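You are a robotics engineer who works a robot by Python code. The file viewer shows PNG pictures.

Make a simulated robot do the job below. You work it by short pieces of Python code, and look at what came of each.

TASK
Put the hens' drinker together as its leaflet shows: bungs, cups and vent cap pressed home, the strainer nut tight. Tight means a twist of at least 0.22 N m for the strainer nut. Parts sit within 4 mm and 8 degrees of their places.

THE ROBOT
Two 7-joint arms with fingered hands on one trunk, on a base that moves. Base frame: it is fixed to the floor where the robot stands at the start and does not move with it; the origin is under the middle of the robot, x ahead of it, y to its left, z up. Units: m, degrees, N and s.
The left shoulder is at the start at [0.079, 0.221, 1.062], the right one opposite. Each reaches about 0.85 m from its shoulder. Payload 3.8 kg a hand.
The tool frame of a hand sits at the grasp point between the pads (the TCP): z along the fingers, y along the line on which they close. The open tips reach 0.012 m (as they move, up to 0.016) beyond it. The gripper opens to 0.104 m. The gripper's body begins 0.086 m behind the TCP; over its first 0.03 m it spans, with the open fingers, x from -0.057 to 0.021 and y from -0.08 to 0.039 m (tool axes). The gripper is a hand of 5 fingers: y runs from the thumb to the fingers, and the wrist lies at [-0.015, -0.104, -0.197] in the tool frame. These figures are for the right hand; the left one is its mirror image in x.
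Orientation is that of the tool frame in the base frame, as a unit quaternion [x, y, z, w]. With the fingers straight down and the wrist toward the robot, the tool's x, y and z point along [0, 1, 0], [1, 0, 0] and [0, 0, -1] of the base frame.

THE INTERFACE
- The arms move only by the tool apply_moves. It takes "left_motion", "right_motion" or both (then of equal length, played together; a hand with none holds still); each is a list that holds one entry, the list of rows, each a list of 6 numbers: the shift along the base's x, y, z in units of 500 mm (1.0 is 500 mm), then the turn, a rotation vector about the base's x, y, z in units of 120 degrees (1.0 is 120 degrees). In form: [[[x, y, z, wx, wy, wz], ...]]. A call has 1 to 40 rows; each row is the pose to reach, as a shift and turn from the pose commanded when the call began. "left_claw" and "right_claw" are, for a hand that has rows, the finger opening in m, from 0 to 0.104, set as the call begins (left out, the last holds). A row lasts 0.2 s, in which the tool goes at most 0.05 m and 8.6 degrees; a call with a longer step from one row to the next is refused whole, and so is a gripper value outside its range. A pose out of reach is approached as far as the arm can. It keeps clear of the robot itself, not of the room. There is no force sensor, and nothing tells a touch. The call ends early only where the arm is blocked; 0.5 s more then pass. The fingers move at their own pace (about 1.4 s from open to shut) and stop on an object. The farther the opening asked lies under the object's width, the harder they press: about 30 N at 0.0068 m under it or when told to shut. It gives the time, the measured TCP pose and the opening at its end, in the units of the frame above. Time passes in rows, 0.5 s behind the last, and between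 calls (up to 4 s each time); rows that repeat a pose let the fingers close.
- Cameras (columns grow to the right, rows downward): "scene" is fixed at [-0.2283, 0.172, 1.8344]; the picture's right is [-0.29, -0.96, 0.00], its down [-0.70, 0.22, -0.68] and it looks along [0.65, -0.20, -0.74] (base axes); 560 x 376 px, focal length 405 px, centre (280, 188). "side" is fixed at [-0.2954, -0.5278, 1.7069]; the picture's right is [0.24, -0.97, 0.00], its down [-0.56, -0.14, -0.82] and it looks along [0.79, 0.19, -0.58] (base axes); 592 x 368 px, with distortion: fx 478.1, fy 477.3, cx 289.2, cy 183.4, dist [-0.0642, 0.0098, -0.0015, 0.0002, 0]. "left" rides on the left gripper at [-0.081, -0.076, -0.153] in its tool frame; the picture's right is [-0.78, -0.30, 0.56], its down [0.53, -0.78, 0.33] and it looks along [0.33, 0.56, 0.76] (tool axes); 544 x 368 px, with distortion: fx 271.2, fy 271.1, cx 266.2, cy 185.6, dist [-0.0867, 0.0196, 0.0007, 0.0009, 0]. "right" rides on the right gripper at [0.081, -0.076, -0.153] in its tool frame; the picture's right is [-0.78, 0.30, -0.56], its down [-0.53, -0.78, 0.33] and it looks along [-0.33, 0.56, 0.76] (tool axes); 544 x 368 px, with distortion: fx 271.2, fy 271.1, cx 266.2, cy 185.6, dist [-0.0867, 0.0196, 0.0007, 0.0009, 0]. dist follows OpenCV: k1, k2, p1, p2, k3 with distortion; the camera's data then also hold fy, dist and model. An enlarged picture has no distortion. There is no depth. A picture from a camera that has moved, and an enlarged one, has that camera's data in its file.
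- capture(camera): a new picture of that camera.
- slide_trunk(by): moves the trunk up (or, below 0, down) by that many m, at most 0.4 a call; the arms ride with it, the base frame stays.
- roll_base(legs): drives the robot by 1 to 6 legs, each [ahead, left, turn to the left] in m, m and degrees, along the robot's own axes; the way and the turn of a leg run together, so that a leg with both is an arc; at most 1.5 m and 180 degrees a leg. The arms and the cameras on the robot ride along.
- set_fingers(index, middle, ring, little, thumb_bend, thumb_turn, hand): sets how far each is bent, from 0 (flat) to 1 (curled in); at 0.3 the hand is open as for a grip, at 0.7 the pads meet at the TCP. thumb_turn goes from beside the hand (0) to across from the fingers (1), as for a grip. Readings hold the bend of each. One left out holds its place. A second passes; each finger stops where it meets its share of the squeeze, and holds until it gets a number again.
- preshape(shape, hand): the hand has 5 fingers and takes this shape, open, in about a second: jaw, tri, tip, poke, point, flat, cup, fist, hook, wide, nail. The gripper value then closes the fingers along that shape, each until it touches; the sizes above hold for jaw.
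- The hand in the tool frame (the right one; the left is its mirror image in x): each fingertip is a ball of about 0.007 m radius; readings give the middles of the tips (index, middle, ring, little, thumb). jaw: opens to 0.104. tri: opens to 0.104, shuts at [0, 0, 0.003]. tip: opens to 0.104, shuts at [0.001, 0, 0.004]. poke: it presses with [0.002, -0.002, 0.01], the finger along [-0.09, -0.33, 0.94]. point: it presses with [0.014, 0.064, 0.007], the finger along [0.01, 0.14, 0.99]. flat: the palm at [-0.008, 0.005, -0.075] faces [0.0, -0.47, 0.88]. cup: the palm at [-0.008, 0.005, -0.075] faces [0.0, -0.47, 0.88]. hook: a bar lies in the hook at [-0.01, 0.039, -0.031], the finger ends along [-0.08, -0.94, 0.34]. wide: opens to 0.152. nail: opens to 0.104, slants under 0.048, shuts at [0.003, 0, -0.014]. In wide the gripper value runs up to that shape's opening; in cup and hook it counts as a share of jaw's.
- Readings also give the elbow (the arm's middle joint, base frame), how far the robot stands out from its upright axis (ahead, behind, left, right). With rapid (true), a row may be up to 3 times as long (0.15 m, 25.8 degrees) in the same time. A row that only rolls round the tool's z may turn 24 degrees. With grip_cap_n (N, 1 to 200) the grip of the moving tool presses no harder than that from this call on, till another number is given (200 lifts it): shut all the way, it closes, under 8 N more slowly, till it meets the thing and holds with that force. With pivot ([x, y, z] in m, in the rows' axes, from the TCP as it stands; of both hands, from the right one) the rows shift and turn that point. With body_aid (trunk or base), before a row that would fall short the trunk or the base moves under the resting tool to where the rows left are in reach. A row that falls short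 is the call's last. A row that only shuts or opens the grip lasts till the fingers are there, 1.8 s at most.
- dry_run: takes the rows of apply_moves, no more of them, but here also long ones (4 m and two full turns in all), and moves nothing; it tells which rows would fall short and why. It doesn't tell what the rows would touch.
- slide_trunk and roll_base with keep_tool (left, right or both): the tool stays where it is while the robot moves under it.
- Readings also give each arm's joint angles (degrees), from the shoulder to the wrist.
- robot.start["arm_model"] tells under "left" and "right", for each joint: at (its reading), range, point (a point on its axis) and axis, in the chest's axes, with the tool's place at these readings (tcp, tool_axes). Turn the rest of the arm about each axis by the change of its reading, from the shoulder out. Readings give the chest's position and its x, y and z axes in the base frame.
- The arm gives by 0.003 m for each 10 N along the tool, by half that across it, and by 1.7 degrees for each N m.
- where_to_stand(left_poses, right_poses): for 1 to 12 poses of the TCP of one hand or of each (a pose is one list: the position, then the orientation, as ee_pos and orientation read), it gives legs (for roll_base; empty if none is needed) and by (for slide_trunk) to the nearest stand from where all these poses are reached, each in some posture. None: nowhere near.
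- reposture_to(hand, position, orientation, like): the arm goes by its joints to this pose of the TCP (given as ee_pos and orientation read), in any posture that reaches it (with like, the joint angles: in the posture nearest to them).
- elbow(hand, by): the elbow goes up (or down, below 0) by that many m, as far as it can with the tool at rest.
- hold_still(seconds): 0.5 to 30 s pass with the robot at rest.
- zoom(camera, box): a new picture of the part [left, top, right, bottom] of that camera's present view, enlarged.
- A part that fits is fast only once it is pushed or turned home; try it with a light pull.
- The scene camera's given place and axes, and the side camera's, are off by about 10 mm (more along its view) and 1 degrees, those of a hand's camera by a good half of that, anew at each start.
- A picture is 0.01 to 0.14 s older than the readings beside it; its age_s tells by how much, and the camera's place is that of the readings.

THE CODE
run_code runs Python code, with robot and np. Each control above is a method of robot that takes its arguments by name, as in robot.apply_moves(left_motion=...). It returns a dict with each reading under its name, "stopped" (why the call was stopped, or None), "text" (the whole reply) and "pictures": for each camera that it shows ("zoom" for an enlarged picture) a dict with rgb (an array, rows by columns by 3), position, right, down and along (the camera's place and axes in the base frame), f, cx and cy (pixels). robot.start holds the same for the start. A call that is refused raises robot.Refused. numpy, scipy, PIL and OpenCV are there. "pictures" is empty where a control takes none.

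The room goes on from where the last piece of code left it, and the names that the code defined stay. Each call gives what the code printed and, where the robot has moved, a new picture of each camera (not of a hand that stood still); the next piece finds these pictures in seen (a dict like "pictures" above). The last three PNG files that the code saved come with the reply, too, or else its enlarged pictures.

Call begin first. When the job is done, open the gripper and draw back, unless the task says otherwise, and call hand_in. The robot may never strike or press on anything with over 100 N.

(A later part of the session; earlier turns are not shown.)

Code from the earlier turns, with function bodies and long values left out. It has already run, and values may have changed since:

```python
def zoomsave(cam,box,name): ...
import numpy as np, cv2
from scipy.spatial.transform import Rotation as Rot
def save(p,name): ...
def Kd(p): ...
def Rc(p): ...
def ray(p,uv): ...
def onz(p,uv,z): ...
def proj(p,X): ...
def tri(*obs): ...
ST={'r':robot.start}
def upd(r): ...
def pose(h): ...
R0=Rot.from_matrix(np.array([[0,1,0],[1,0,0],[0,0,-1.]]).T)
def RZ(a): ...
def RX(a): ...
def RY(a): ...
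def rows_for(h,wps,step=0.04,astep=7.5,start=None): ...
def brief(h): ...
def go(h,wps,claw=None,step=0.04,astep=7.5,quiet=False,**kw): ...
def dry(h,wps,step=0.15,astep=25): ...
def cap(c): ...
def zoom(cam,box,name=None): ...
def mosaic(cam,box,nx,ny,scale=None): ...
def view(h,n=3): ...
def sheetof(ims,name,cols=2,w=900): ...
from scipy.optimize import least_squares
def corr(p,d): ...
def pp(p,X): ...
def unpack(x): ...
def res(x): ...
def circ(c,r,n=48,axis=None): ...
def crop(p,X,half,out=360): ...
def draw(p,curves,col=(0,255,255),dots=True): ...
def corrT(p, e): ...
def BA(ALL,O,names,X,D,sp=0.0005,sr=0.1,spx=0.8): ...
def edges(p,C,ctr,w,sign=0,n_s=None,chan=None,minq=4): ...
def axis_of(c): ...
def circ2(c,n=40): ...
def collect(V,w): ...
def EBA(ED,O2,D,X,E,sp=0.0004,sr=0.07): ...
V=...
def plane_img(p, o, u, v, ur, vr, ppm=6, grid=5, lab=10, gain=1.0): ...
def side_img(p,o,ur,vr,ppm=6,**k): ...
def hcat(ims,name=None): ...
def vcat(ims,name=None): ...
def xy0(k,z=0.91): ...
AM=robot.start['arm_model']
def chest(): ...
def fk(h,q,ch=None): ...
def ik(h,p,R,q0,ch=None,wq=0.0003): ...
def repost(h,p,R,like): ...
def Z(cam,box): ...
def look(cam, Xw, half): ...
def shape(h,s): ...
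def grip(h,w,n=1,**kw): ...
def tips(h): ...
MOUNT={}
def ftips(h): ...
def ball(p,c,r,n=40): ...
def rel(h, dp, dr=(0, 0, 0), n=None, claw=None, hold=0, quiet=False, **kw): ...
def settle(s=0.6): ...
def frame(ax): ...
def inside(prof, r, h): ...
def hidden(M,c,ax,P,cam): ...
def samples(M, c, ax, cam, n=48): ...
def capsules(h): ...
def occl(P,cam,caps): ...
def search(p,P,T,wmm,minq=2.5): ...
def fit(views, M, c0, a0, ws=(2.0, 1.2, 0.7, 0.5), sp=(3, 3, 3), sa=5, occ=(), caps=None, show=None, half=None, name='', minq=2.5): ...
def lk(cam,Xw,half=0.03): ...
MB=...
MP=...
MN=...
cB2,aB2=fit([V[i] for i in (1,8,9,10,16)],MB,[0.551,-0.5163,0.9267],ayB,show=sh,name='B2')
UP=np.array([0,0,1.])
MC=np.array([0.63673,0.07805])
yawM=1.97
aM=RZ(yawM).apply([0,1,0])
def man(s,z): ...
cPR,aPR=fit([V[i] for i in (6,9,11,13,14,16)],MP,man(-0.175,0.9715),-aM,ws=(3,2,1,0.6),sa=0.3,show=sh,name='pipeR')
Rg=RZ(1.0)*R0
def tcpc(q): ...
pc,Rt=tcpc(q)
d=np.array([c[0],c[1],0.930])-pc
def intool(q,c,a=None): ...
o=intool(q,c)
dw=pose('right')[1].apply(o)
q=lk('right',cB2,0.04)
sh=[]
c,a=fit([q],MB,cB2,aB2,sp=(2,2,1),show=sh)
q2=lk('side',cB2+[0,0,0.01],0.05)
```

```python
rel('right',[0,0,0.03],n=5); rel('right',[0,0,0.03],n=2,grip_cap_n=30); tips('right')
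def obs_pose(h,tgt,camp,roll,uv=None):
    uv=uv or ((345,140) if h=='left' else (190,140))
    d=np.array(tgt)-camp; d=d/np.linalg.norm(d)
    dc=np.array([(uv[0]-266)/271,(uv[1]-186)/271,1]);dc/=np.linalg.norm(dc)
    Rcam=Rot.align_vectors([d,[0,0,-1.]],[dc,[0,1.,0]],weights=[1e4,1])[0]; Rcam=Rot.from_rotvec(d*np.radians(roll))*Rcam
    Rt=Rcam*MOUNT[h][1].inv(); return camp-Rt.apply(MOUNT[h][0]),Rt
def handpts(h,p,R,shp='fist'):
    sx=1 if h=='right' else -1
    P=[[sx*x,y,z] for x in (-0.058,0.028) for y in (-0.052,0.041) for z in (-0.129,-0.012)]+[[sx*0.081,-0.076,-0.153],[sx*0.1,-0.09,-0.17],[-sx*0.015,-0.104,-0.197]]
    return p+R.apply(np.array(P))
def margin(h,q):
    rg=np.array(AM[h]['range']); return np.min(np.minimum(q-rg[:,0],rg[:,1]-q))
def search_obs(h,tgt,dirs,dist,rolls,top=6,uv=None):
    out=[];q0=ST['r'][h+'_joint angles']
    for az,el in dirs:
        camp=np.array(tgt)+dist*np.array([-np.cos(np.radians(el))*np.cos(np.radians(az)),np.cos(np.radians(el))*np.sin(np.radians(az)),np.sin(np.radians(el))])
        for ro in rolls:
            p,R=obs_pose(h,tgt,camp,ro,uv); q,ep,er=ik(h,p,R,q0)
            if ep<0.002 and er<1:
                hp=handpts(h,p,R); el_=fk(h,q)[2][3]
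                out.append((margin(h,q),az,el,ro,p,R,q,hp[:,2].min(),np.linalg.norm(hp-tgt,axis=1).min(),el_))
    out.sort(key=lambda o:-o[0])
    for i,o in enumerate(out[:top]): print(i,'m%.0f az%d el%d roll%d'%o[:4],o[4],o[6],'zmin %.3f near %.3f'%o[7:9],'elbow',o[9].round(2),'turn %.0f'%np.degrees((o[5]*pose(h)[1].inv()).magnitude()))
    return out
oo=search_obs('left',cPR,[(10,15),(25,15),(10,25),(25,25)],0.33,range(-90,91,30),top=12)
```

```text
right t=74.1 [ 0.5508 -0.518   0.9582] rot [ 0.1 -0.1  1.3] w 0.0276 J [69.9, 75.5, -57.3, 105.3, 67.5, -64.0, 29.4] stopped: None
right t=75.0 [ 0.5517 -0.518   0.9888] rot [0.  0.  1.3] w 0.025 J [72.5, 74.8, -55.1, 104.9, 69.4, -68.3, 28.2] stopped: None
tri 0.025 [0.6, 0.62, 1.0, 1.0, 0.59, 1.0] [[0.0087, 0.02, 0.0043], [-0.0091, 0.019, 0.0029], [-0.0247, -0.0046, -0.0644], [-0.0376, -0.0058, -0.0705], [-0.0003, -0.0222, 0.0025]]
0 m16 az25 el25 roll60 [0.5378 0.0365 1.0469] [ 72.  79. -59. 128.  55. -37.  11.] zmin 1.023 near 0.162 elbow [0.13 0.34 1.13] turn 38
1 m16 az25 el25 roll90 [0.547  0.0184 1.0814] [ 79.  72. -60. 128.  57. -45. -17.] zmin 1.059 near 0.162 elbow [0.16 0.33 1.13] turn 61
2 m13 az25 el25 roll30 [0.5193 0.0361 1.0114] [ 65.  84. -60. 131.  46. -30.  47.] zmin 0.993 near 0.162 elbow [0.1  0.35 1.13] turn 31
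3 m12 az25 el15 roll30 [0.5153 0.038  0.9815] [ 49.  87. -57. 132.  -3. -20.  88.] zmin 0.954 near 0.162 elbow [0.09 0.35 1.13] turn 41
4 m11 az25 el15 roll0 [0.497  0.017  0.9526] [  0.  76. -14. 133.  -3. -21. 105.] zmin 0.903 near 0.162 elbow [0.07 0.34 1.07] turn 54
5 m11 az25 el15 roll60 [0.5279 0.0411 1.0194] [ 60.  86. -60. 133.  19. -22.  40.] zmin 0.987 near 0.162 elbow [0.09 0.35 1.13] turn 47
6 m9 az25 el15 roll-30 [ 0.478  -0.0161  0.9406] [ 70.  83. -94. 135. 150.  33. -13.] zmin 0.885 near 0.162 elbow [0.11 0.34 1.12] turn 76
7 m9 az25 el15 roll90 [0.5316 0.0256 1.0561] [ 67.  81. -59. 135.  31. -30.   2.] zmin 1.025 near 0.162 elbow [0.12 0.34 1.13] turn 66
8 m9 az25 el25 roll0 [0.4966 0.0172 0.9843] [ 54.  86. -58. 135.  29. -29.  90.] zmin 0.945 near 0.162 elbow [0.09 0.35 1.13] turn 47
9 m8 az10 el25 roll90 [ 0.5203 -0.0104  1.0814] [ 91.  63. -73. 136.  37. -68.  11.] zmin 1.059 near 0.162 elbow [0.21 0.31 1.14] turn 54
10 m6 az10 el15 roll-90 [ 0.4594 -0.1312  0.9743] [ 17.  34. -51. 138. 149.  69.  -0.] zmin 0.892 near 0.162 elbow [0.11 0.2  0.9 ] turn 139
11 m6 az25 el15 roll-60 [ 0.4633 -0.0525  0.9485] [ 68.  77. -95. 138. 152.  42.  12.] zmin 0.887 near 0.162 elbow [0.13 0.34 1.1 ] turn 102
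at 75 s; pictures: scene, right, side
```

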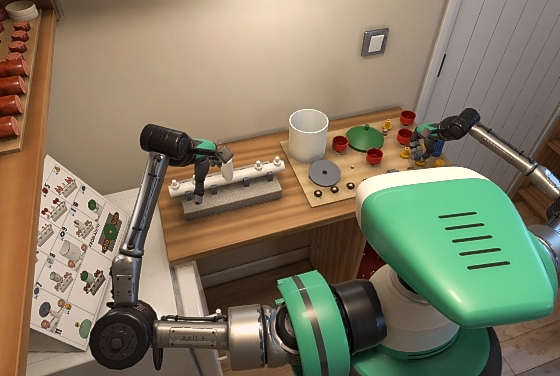

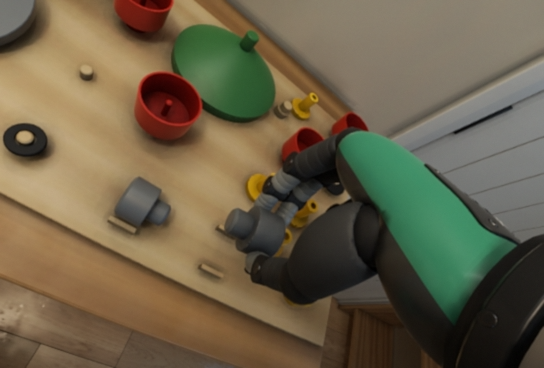

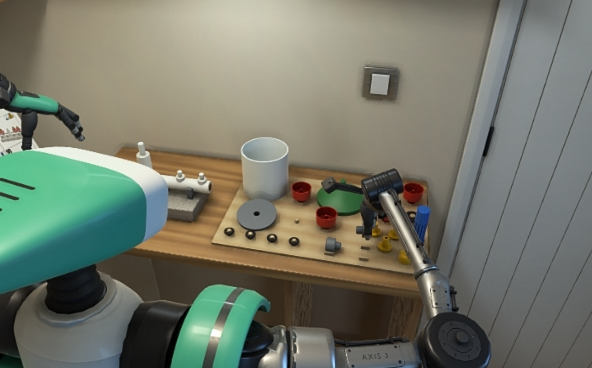

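```python
shape('left','fist')
o=oo[5]; go('left',[(o[4]+[-0.03,0,0.08],o[5]),(o[4],o[5],0.03)])
q=lk('right',pose('right')[0],0.035); pc,Rt=tcpc(q)
c,a=fit([q],MB,pc+Rt.apply([0.0006,0.0017,0.0047]),Rt.apply([1,-0.05,0.03]),sp=(2,2,2)); ht,ha=intool(q,c,a); print(ht,ha)
Rg=RZ(yawM-2.5)*R0
go('right',[([0.54,-0.48,1.03],Rg),([0.56,-0.14,1.02],Rg),([0.62,-0.135,1.0],Rg,0.02),([0.642,-0.133,0.98],Rg,0.01)])
qs=[lk(cam,cPR-aM*0.015,0.04) for cam in ('right','left','side','scene')]
sheetof(qs,'a.png',2,800)
```

```text
left t=79.8 [0.5258 0.0417 1.0211] rot [ 13.6 -43.8 -39.5] w 0.096 J [77.7, 86.3, -77.3, 133.0, 18.6, -22.1, 41.9] stopped: None
 c [0.55249, -0.51673, 0.98259] ax [-0.132, 0.99, -0.05] n [128] med 0.11 sd [0.29 0.22 0.58 0.42 0.35]
[0.0005 0.0028 0.0053] [ 0.9924 -0.1118  0.0509]
right t=83.9 [ 0.6416 -0.1336  0.9805] rot [-0.1  0.1 -0.6] w 0.0219 J [88.8, 9.3, -71.4, 69.8, 44.4, -82.2, 56.7] stopped: None
at 84 s; pictures: scene, right, left, side, a.png
```

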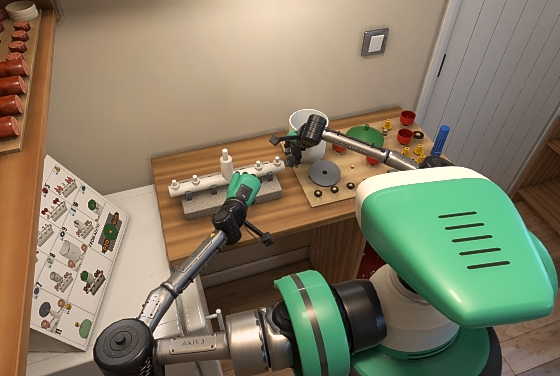

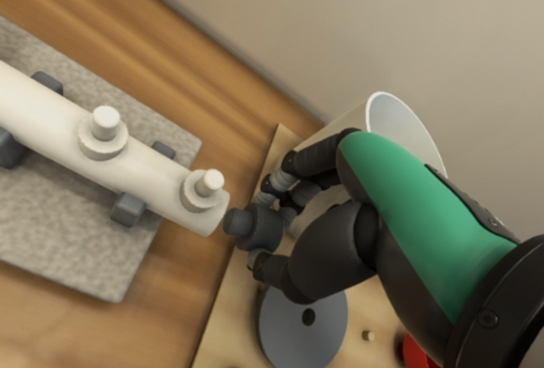

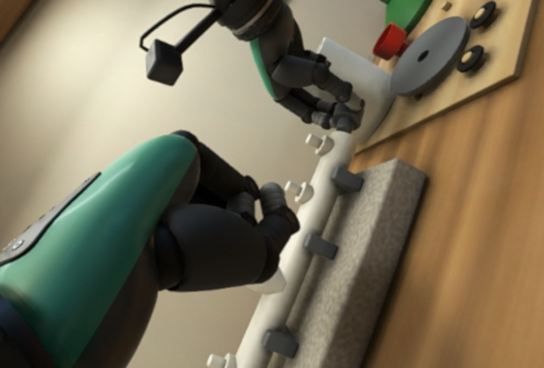

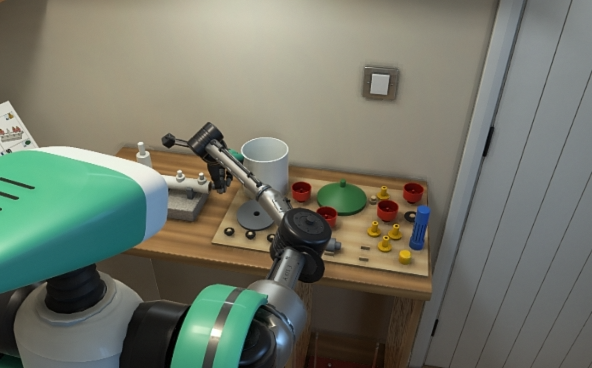

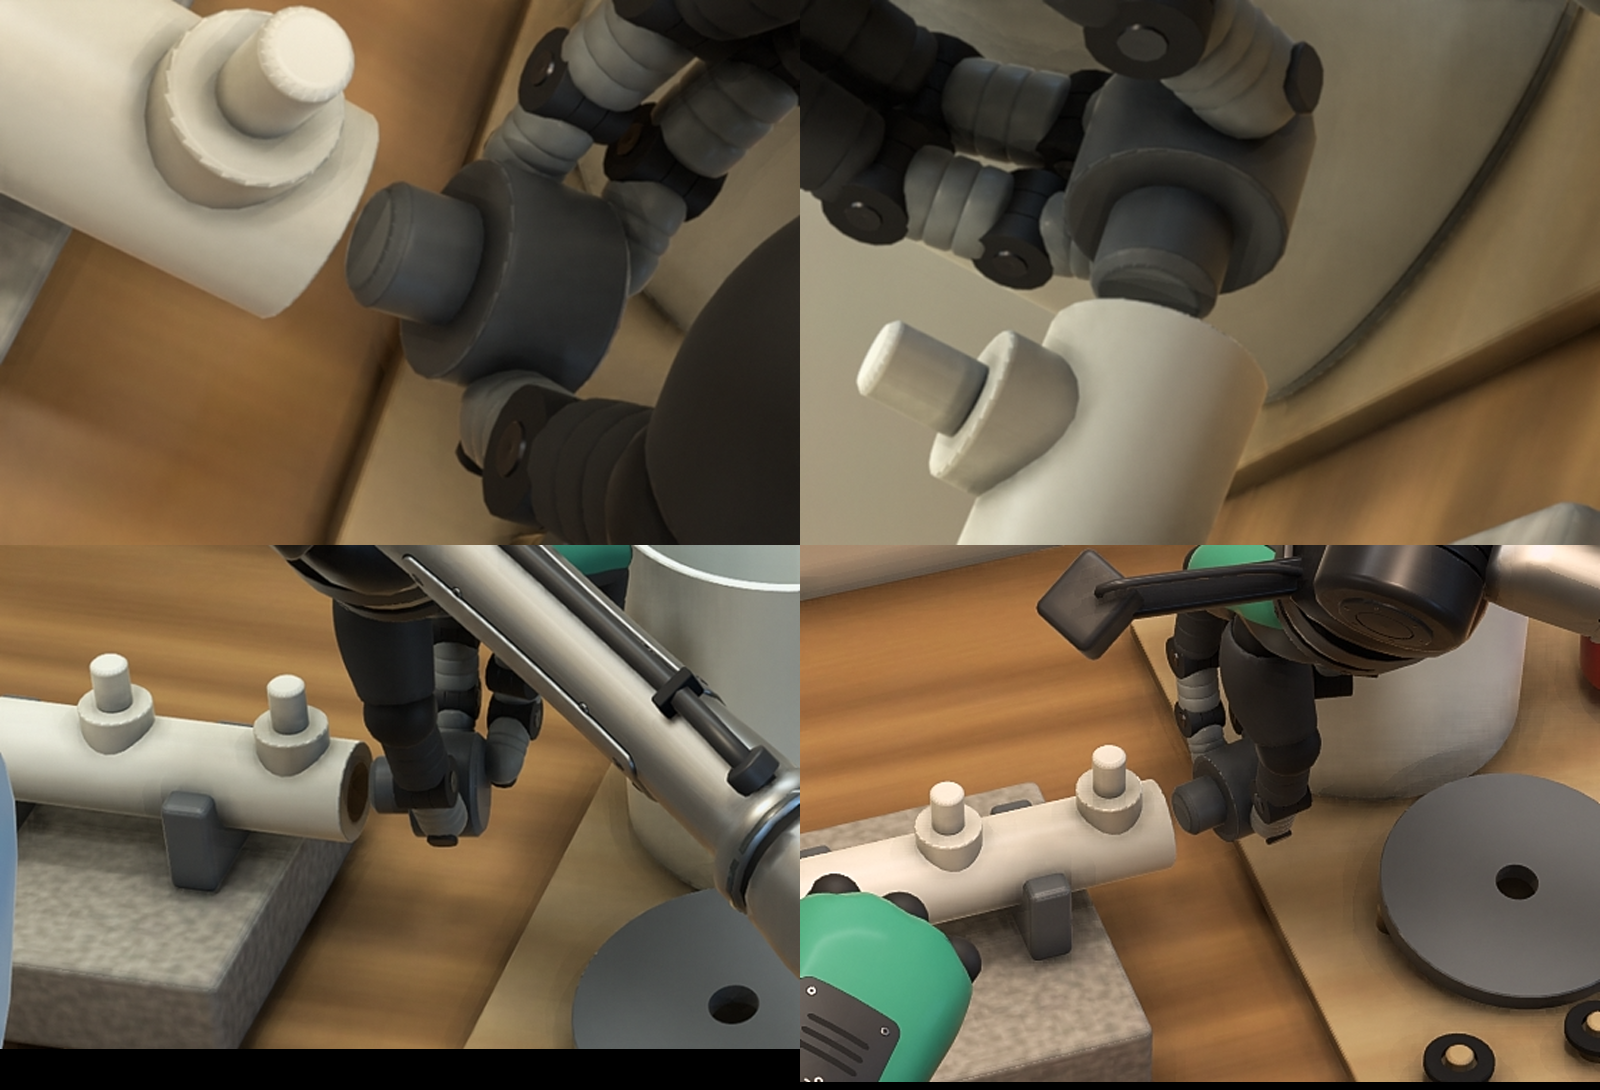

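```python
lib5=r'''
def anchor(p,parts,ws=(2.5,1.2,0.6),sp=1.0,occ=(),show=None,verbose=True):
    # shift the camera so that the known parts fit the picture
    x=np.zeros(3);p0=np.array(p['position'],float)
    q=dict(p)
    for w in ws:
        q['position']=p0+x/1000;PP=[];QQ=[];NN=[];SS=[]
        for M,c,a in parts:
            c=np.array(c,float);a=np.array(a,float)
            P,T,I=samples(M,c,a,q['position']);vis=np.ones(len(P),bool)
            for m_,c_,a_ in list(parts)+list(occ): vis&=~hidden(m_,np.array(c_),np.array(a_),P,q['position'])
            if len(q.get('caps',[])): vis&=~occl(P,q['position'],q['caps'])
            ok,Q,N,ppm=search(q,P,T,w);ok&=vis;PP.append(P[ok]);QQ.append(Q[ok]);NN.append(N[ok]);SS.append(np.full(ok.sum(),ppm))
        P,Q,N,S=np.vstack(PP),np.vstack(QQ),np.vstack(NN),np.concatenate(SS);nn=len(P)
        if nn<12: print('anchor: too few edges',p['cam']);q['position']=p0;return q
        def res(x):
            q['position']=p0+x/1000;return np.r_[((pp(q,P)-Q)*N).sum(1)/S/max(0.15,w*0.25),x/sp*3]
        def loss(z):
            rho=np.array([np.log1p(z),1/(1+z),-1/(1+z)**2]);rho[0,nn:]=z[nn:];rho[1,nn:]=1;rho[2,nn:]=0;return rho
        x=least_squares(res,x,loss=loss,max_nfev=25).x
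    r=res(x)[:nn]*0.15;q['position']=p0+x/1000
    if verbose: print(' anchor',p['cam'],np.round(x,2),'n',nn,'med %.2f'%np.median(abs(r)))
    if show is not None: show.append(draw(crop(q,P.mean(0),np.ptp(P,axis=0).max()*0.65+0.005,440),[P]))
    return q
'''
open('lib5.py','w').write(lib5); exec(lib5)
tips('right')
NP={'N1':man(0.1557,1.0105),'N2':man(0.0957,1.0105),'N3':man(-0.0957,1.0105),'N4':man(-0.1557,1.0105),'S':man(0,1.0843)}
cPR=man(-0.1759,0.9713);cPL=man(0.1759,0.9713)
sh=[]
qa=[anchor(k,[(MN,NP['N4'],UP),(MP,cPR,-aM)],show=sh) for k in qs]
pc,Rt=tcpc(qa[0])
c,a=fit(qa,MB,pc+Rt.apply(ht),Rt.apply(ha),ws=(3,2,1.2,0.7,0.5),occ=[(MP,cPR,-aM)],show=sh,minq=1.5)
print(intool(qa[0],c,a)); print('tip-hole',(c+a*0.025-cPR)*1000,'ang',np.degrees(np.cross(a,aM)))
sheetof(sh,'a.png',4,440)
```

```text
tri 0.0219 [0.59, 0.67, 1.0, 1.0, 0.59, 1.0] [[0.0103, 0.0208, 0.0047], [-0.0096, 0.0134, 0.0015], [-0.0253, -0.0038, -0.0661], [-0.0368, -0.0043, -0.0696], [-0.0003, -0.0188, 0.0021]]
 anchor right [-1.42 -0.79  0.83] n 166 med 0.17
 anchor left [ 0.3   0.4  -0.42] n 145 med 0.10
 anchor side [0.04 0.05 0.12] n 209 med 0.17
 anchor scene [ 0.04 -0.02  0.17] n 170 med 0.15
 c [0.64565, -0.1293, 0.97763] ax [-0.167, 0.984, -0.057] n [141, 119, 43, 133] med 0.28 sd [0.15 0.08 0.11 0.34 0.32]
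(array([0.0031, 0.0035, 0.0042]), array([ 0.9827, -0.176 ,  0.0579]))
tip-hole [-1.2978 -6.9505  4.8962] ang [ 3.2885  0.1131 -7.6076]
at 84 s; pictures: a.png
```

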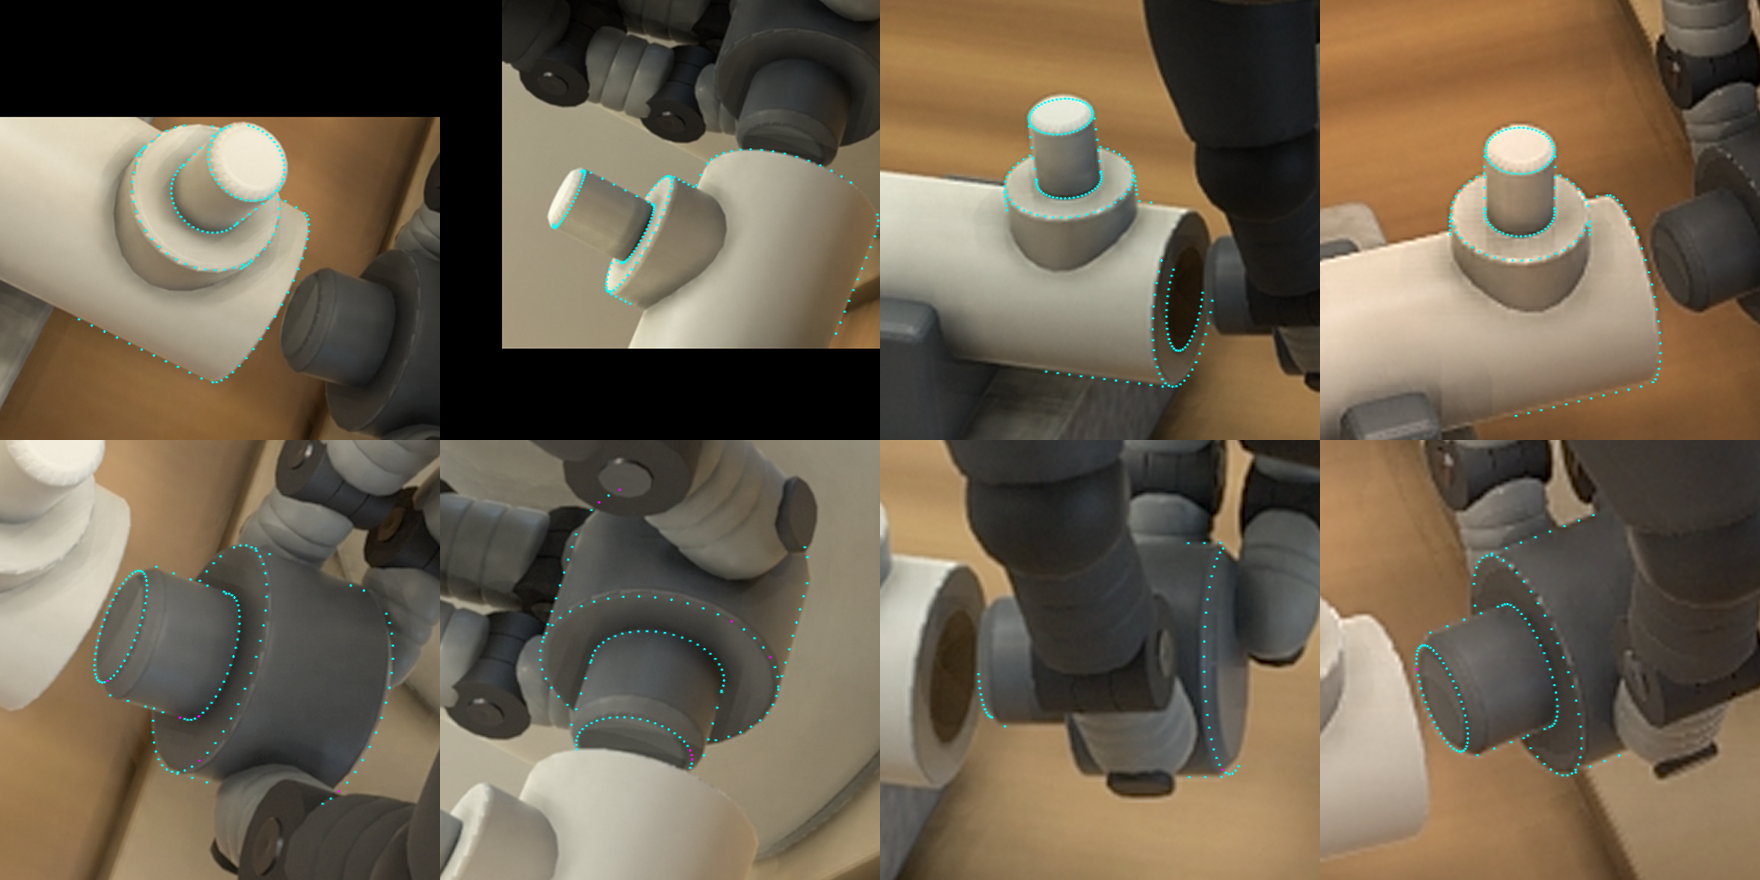

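```python
def align(h,q,c,a,point,target,axis,n=None,**kw):
    # move so that 'point' (on the held part) goes to 'target' and axis a goes to 'axis'
    pc,Rt=tcpc(q); dR=Rot.align_vectors([axis],[a])[0] if axis is not None else Rot.identity()
    newp=np.array(target)+dR.apply(pc-np.array(point)); d=newp-pc
    print('  move mm',np.round(d*1000,2),'deg',np.round(dR.as_rotvec(degrees=True),2))
    n=n or max(2,int(np.linalg.norm(d)/0.004),int(np.degrees(dR.magnitude())/2.5))
    return rel(h,d,dR.as_rotvec(degrees=True),n=n,**kw)
MP['edges']=[('c',10,0),('c',16.6,-0.2),('s',16.7,-25,16.7,-2)]
def measB(h,cams,cP,ax,nk,ht,ha,ws=(2,1.2,0.7,0.5)):
    sh=[];qs=[lk(cam,cP-ax*0.01,0.04) for cam in cams]
    qa=[anchor(k,[(MN,NP[nk],UP),(MP,cP,-ax)],verbose=False) for k in qs]
    pc,Rt=tcpc(qa[0])
    c,a=fit(qa,MB,pc+Rt.apply(ht),Rt.apply(ha),ws=ws,occ=[(MP,cP,-ax)],show=sh,minq=1.5)
    ht,ha=intool(qa[0],c,a);print(' in tool',ht,ha,'tip-hole',(c+a*0.025-cP)*1000,'ang',np.degrees(np.cross(a,ax)))
    sheetof(sh,'a.png',4,440); return qa,c,a,ht,ha
ht,ha=intool(qa[0],c,a)
align('right',qa[0],c,a,c+a*0.025,cPR-aM*0.003,aM)
qa,c,a,ht,ha=measB('right',('right','left','side','scene'),cPR,aM,'N4',ht,ha); tips('right')
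```

```text
move mm [-2.29  3.83 -6.49] deg [ 3.3   0.11 -7.63]
right t=85.1 [ 0.6385 -0.1301  0.9735] rot [ 3.3  0.1 -8.1] w 0.0219 J [88.0, 8.9, -72.0, 70.2, 42.9, -83.7, 65.9] stopped: None
 c [0.64392, -0.12475, 0.97061] ax [0.025, 1.0, 0.004] n [94, 90, 37, 84] med 0.21 sd [0.13 0.07 0.1  0.33 0.26]
 in tool [0.0045 0.0037 0.0037] [ 0.9917 -0.116   0.0548] tip-hole [ 1.7798 -2.0092 -0.5983] ang [-0.2097 -0.0072  3.4191]
tri 0.0219 [0.59, 0.67, 1.0, 1.0, 0.59, 1.0] [[0.0078, 0.02, 0.0045], [-0.0096, 0.0134, 0.0015], [-0.0253, -0.0038, -0.0661], [-0.0368, -0.0043, -0.0696], [0.0021, -0.0187, 0.002]]
at 85 s; pictures: scene, right, side, a.png
```

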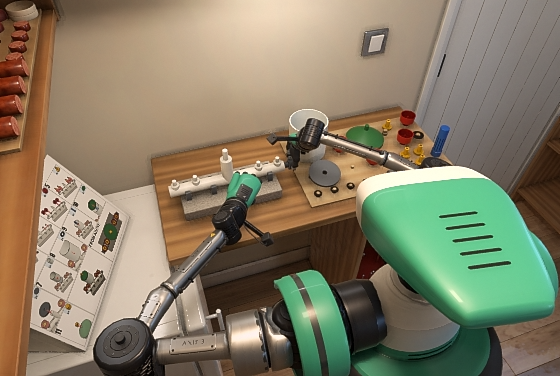

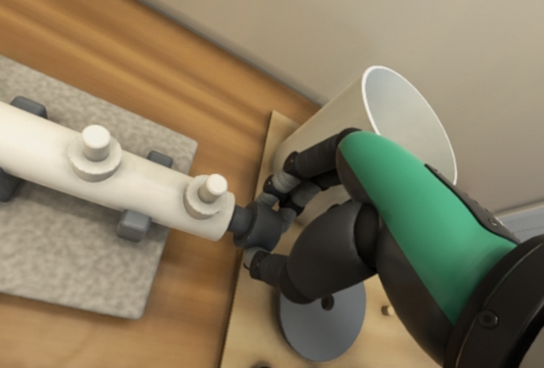

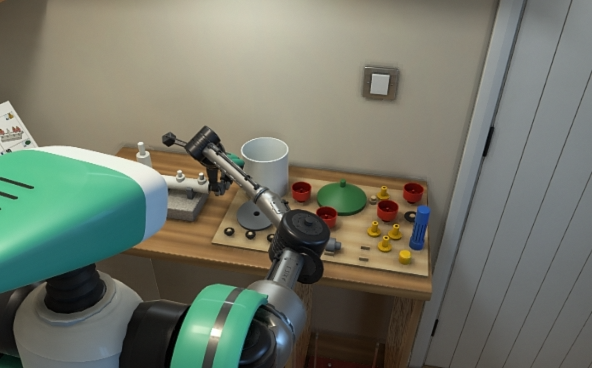

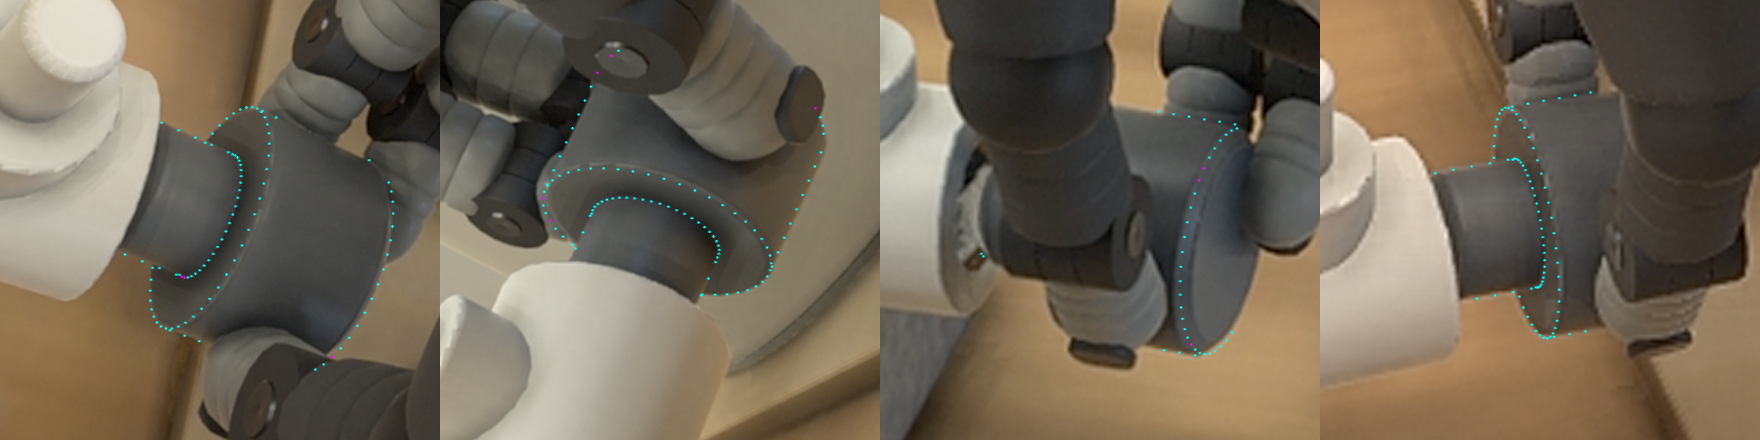

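```python
align('right',qa[0],c,a,c+a*0.025,cPR-aM*0.001,Rot.from_rotvec(np.cross(a,aM)*0.6).apply(a))
rel('right',aM*0.008,n=6)
qa,c,a,ht,ha=measB('right',('right','left','side','scene'),cPR,aM,'N4',ht,ha,ws=(4,2.5,1.2,0.7,0.5)); tips('right')
```

```text
move mm [-0.7   0.86  0.66] deg [-0.13 -0.    2.05]
right t=85.8 [ 0.6386 -0.1295  0.9737] rot [ 3.2  0.2 -6.3] w 0.0219 J [87.9, 9.1, -71.8, 70.3, 43.4, -82.9, 64.2] stopped: None
right t=87.5 [ 0.6419 -0.1242  0.9732] rot [ 3.1  0.2 -7.1] w 0.0178 J [88.2, 7.6, -71.9, 68.6, 42.9, -83.1, 64.6] stopped: None
 c [0.64932, -0.11712, 0.97149] ax [-0.308, 0.951, -0.002] n [72, 73, 39, 76] med 0.22 sd [0.14 0.14 0.11 0.53 0.45]
 in tool [0.0067 0.006  0.0027] [ 0.9043 -0.4234  0.0543] tip-hole [-1.1709  4.4073  0.1296] ang [  0.1429   0.0049 -15.7878]
tri 0.0178 [0.57, 0.7, 1.0, 1.0, 0.62, 1.0] [[0.0184, 0.0191, 0.0036], [-0.0088, 0.0089, 0.0011], [-0.0253, -0.0038, -0.0661], [-0.0368, -0.0043, -0.0696], [-0.003, -0.013, 0.0004]]
at 87 s; pictures: scene, right, side, a.png
```

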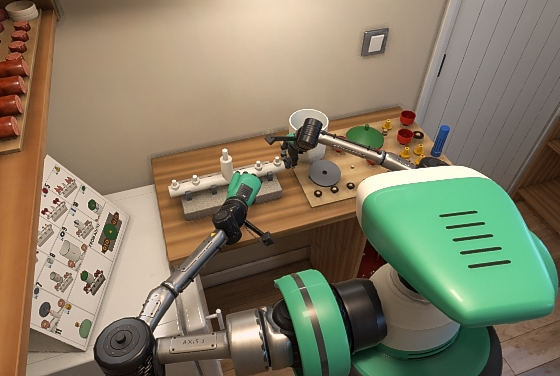

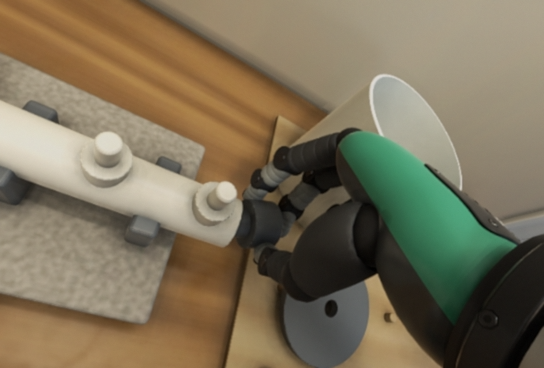

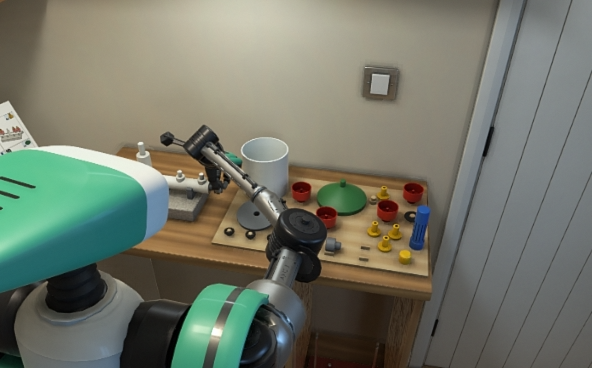

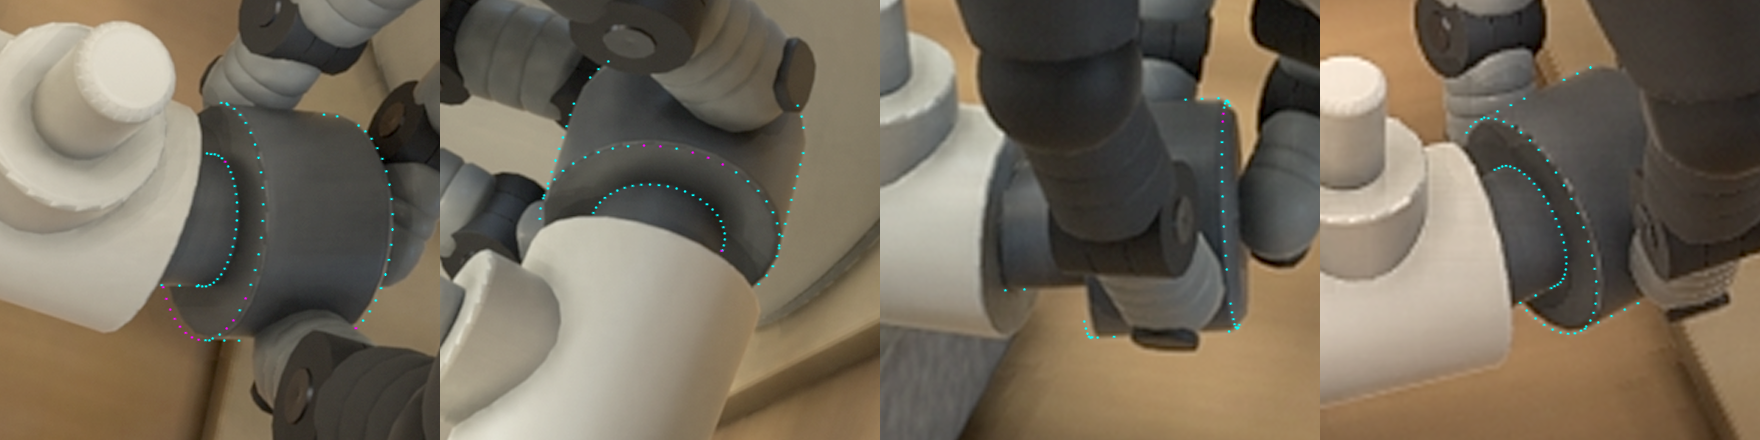

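```python
ft=ftips('right'); print(ft)
sheetof([draw(k,[ball(k,t,0.007) for t in ft[[0,1,4]]]) for k in qa],'a.png',2,800)
```

```text
[[ 0.6631 -0.1081  0.9705]
 [ 0.6497 -0.134   0.9716]
 [ 0.635  -0.1524  1.0379]
 [ 0.6331 -0.1639  1.0408]
 [ 0.6286 -0.1256  0.9727]]
at 87 s; pictures: a.png
```

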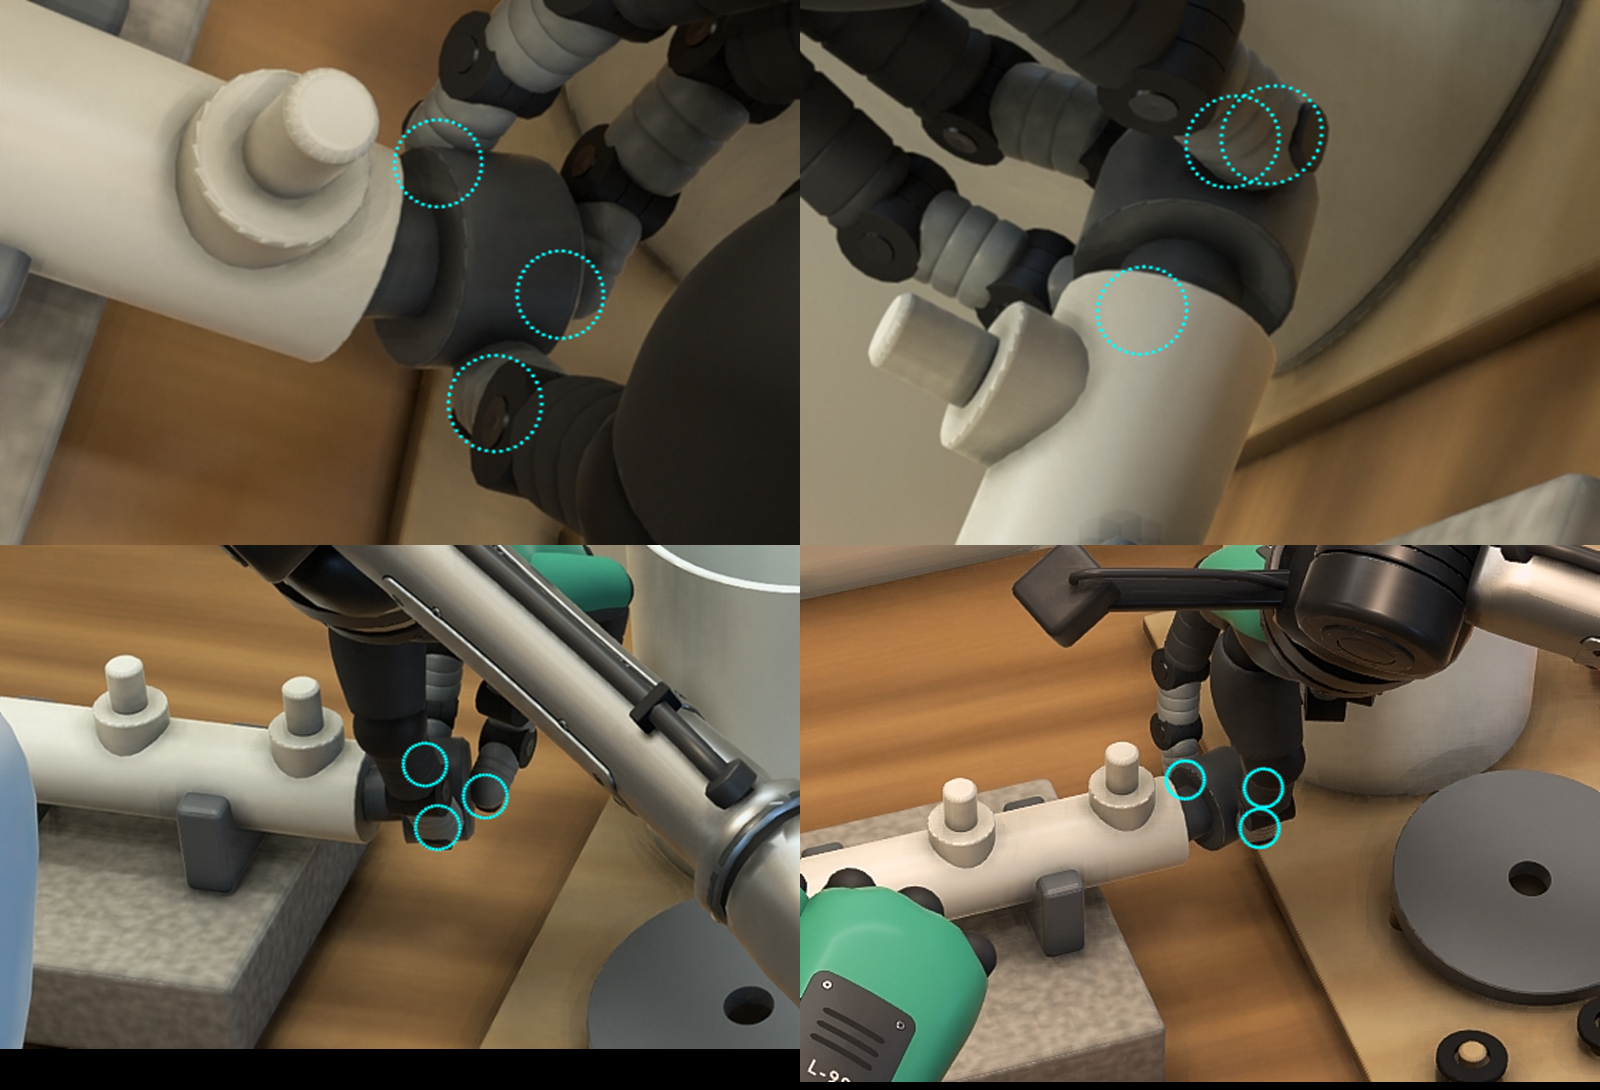

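```python
rel('right',[-0.004,0.0005,0],n=4,grip_cap_n=8,claw=0.0)
def remeasB(h,cams,cP,ax,nk,c,a,ws=(4,2.5,1.2,0.7,0.5)):
    sh=[];qs=[lk(cam,cP-ax*0.01,0.04) for cam in cams]
    qa=[anchor(k,[(MN,NP[nk],UP),(MP,cP,-ax)],verbose=(k['cam']=='side')) for k in qs]
    c,a=fit(qa,MB,c,a,ws=ws,occ=[(MP,cP,-ax)],show=sh,minq=1.5,sa=10)
    print(' in tool',intool(qa[0],c,a),'tip-hole',(c+a*0.025-cP)*1000,'ang',np.degrees(np.cross(a,ax)))
    sheetof(sh,'a.png',4,440); return qa,c,a
qa,c,a=remeasB('right',('right','left','side','scene'),cPR,aM,'N4',c+[-0.003,0,0],RZ(-7).apply(a)); tips('right')
```

```text
right t=88.8 [ 0.6355 -0.1215  0.975 ] rot [ 3.2  0.3 -6.6] w 0.0196 J [88.0, 8.1, -71.8, 70.3, 43.0, -83.6, 65.1] stopped: None
 anchor side [0.04 0.13 0.03] n 83 med 0.19
 c [0.64567, -0.11556, 0.97031] ax [-0.25, 0.965, 0.077] n [70, 58, 27, 66] med 0.21 sd [0.16 0.19 0.11 0.71 0.55]
 in tool (array([0.0057, 0.0092, 0.0058]), array([ 0.9324, -0.3608, -0.021 ])) tip-hole [-3.3685  6.3173  0.9289] ang [ -4.4011  -0.1514 -12.4343]
tri 0.0196 [0.58, 0.64, 1.0, 1.0, 0.62, 1.0] [[0.0099, 0.0217, 0.0049], [-0.0092, 0.0143, 0.0039], [-0.0253, -0.0038, -0.0661], [-0.0368, -0.0043, -0.0696], [0.0011, -0.0169, 0.0032]]
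at 89 s; pictures: scene, right, side, a.png
```

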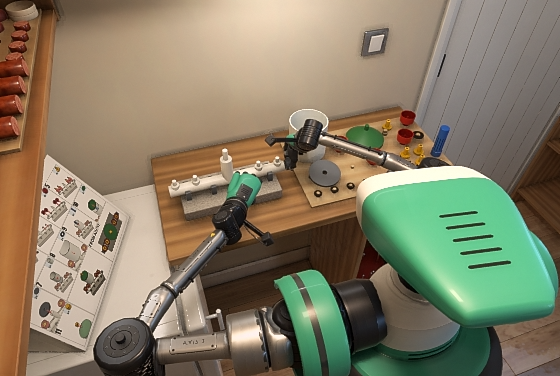

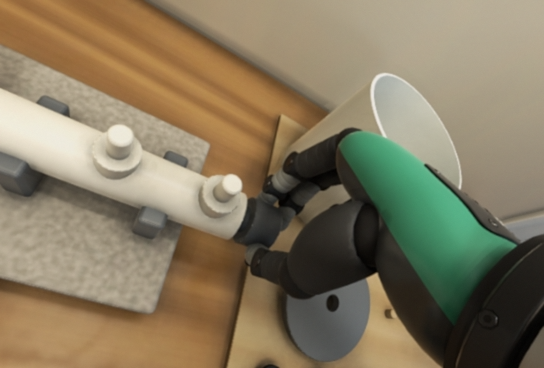

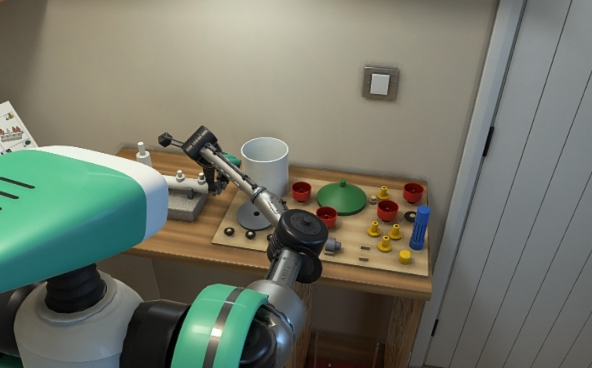

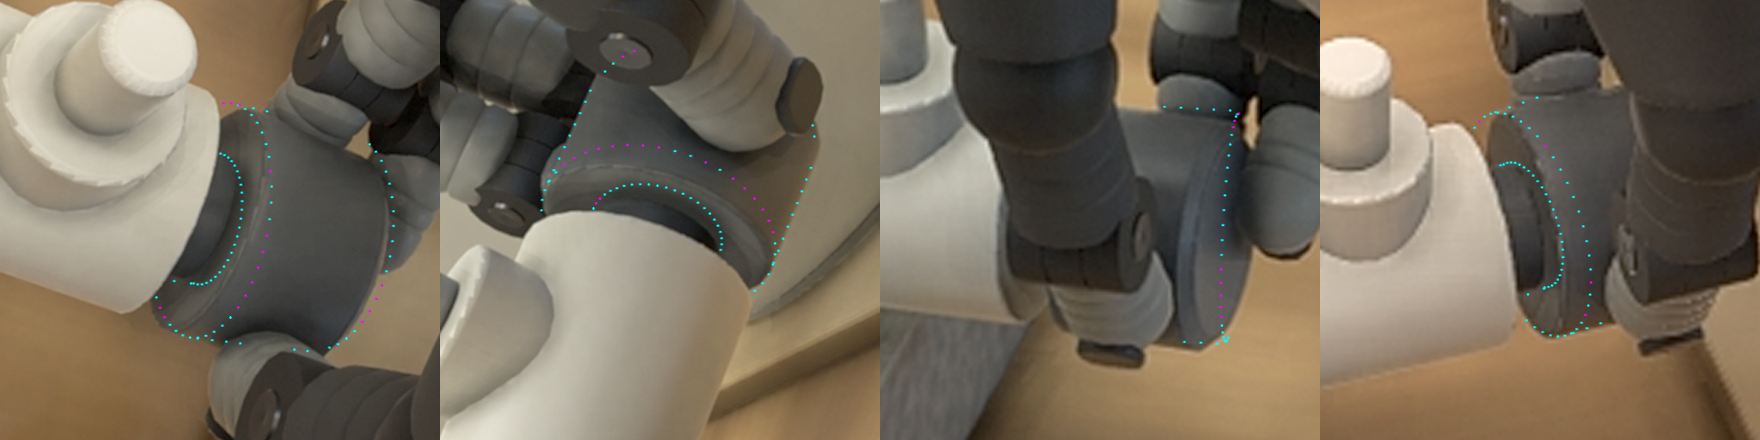

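```python
sh=[];c,a=fit(qa,MB,cPR-aM*0.017,aM,ws=(2,1.2,0.7,0.5),occ=[(MP,cPR,-aM)],show=sh,minq=1.5);print((c+a*0.025-cPR)*1000)
sheetof(sh,'b.png',4,440)
rel('right',aM*0.006+[0.002,0,0],n=5)
qa,c,a=remeasB('right',('right','left','side','scene'),cPR,aM,'N4',c+aM*0.004,aM,ws=(2.5,1.5,0.8,0.5)); tips('right')
```

```text
c [0.64297, -0.11521, 0.97129] ax [-0.006, 1.0, -0.008] n [82, 71, 33, 78] med 0.27 sd [0.14 0.1  0.11 0.37 0.38]
[ 0.0532  7.5365 -0.2029]
right t=90.1 [ 0.6375 -0.1193  0.9741] rot [ 3.1  0.3 -6.9] w 0.019 J [88.2, 6.9, -71.9, 68.5, 42.7, -83.4, 64.9] stopped: None
 anchor side [0.04 0.11 0.05] n 71 med 0.20
 c [0.64429, -0.1126, 0.9705] ax [0.138, 0.978, -0.158] n [16, 30, 28, 49] med 0.33 sd [0.26 0.12 0.15 0.59 0.42]
 in tool (array([0.0064, 0.0045, 0.0041]), array([0.9774, 0.0208, 0.2105])) tip-hole [ 4.9678  9.5863 -4.754 ] ang [9.0453 0.3111 9.83  ]
tri 0.019 [0.58, 0.64, 1.0, 1.0, 0.62, 1.0] [[0.0092, 0.021, 0.0045], [-0.0092, 0.0143, 0.0039], [-0.0253, -0.0038, -0.0661], [-0.0368, -0.0043, -0.0696], [-0.0002, -0.0178, 0.0025]]
at 90 s; pictures: scene, side, b.png, a.png
```

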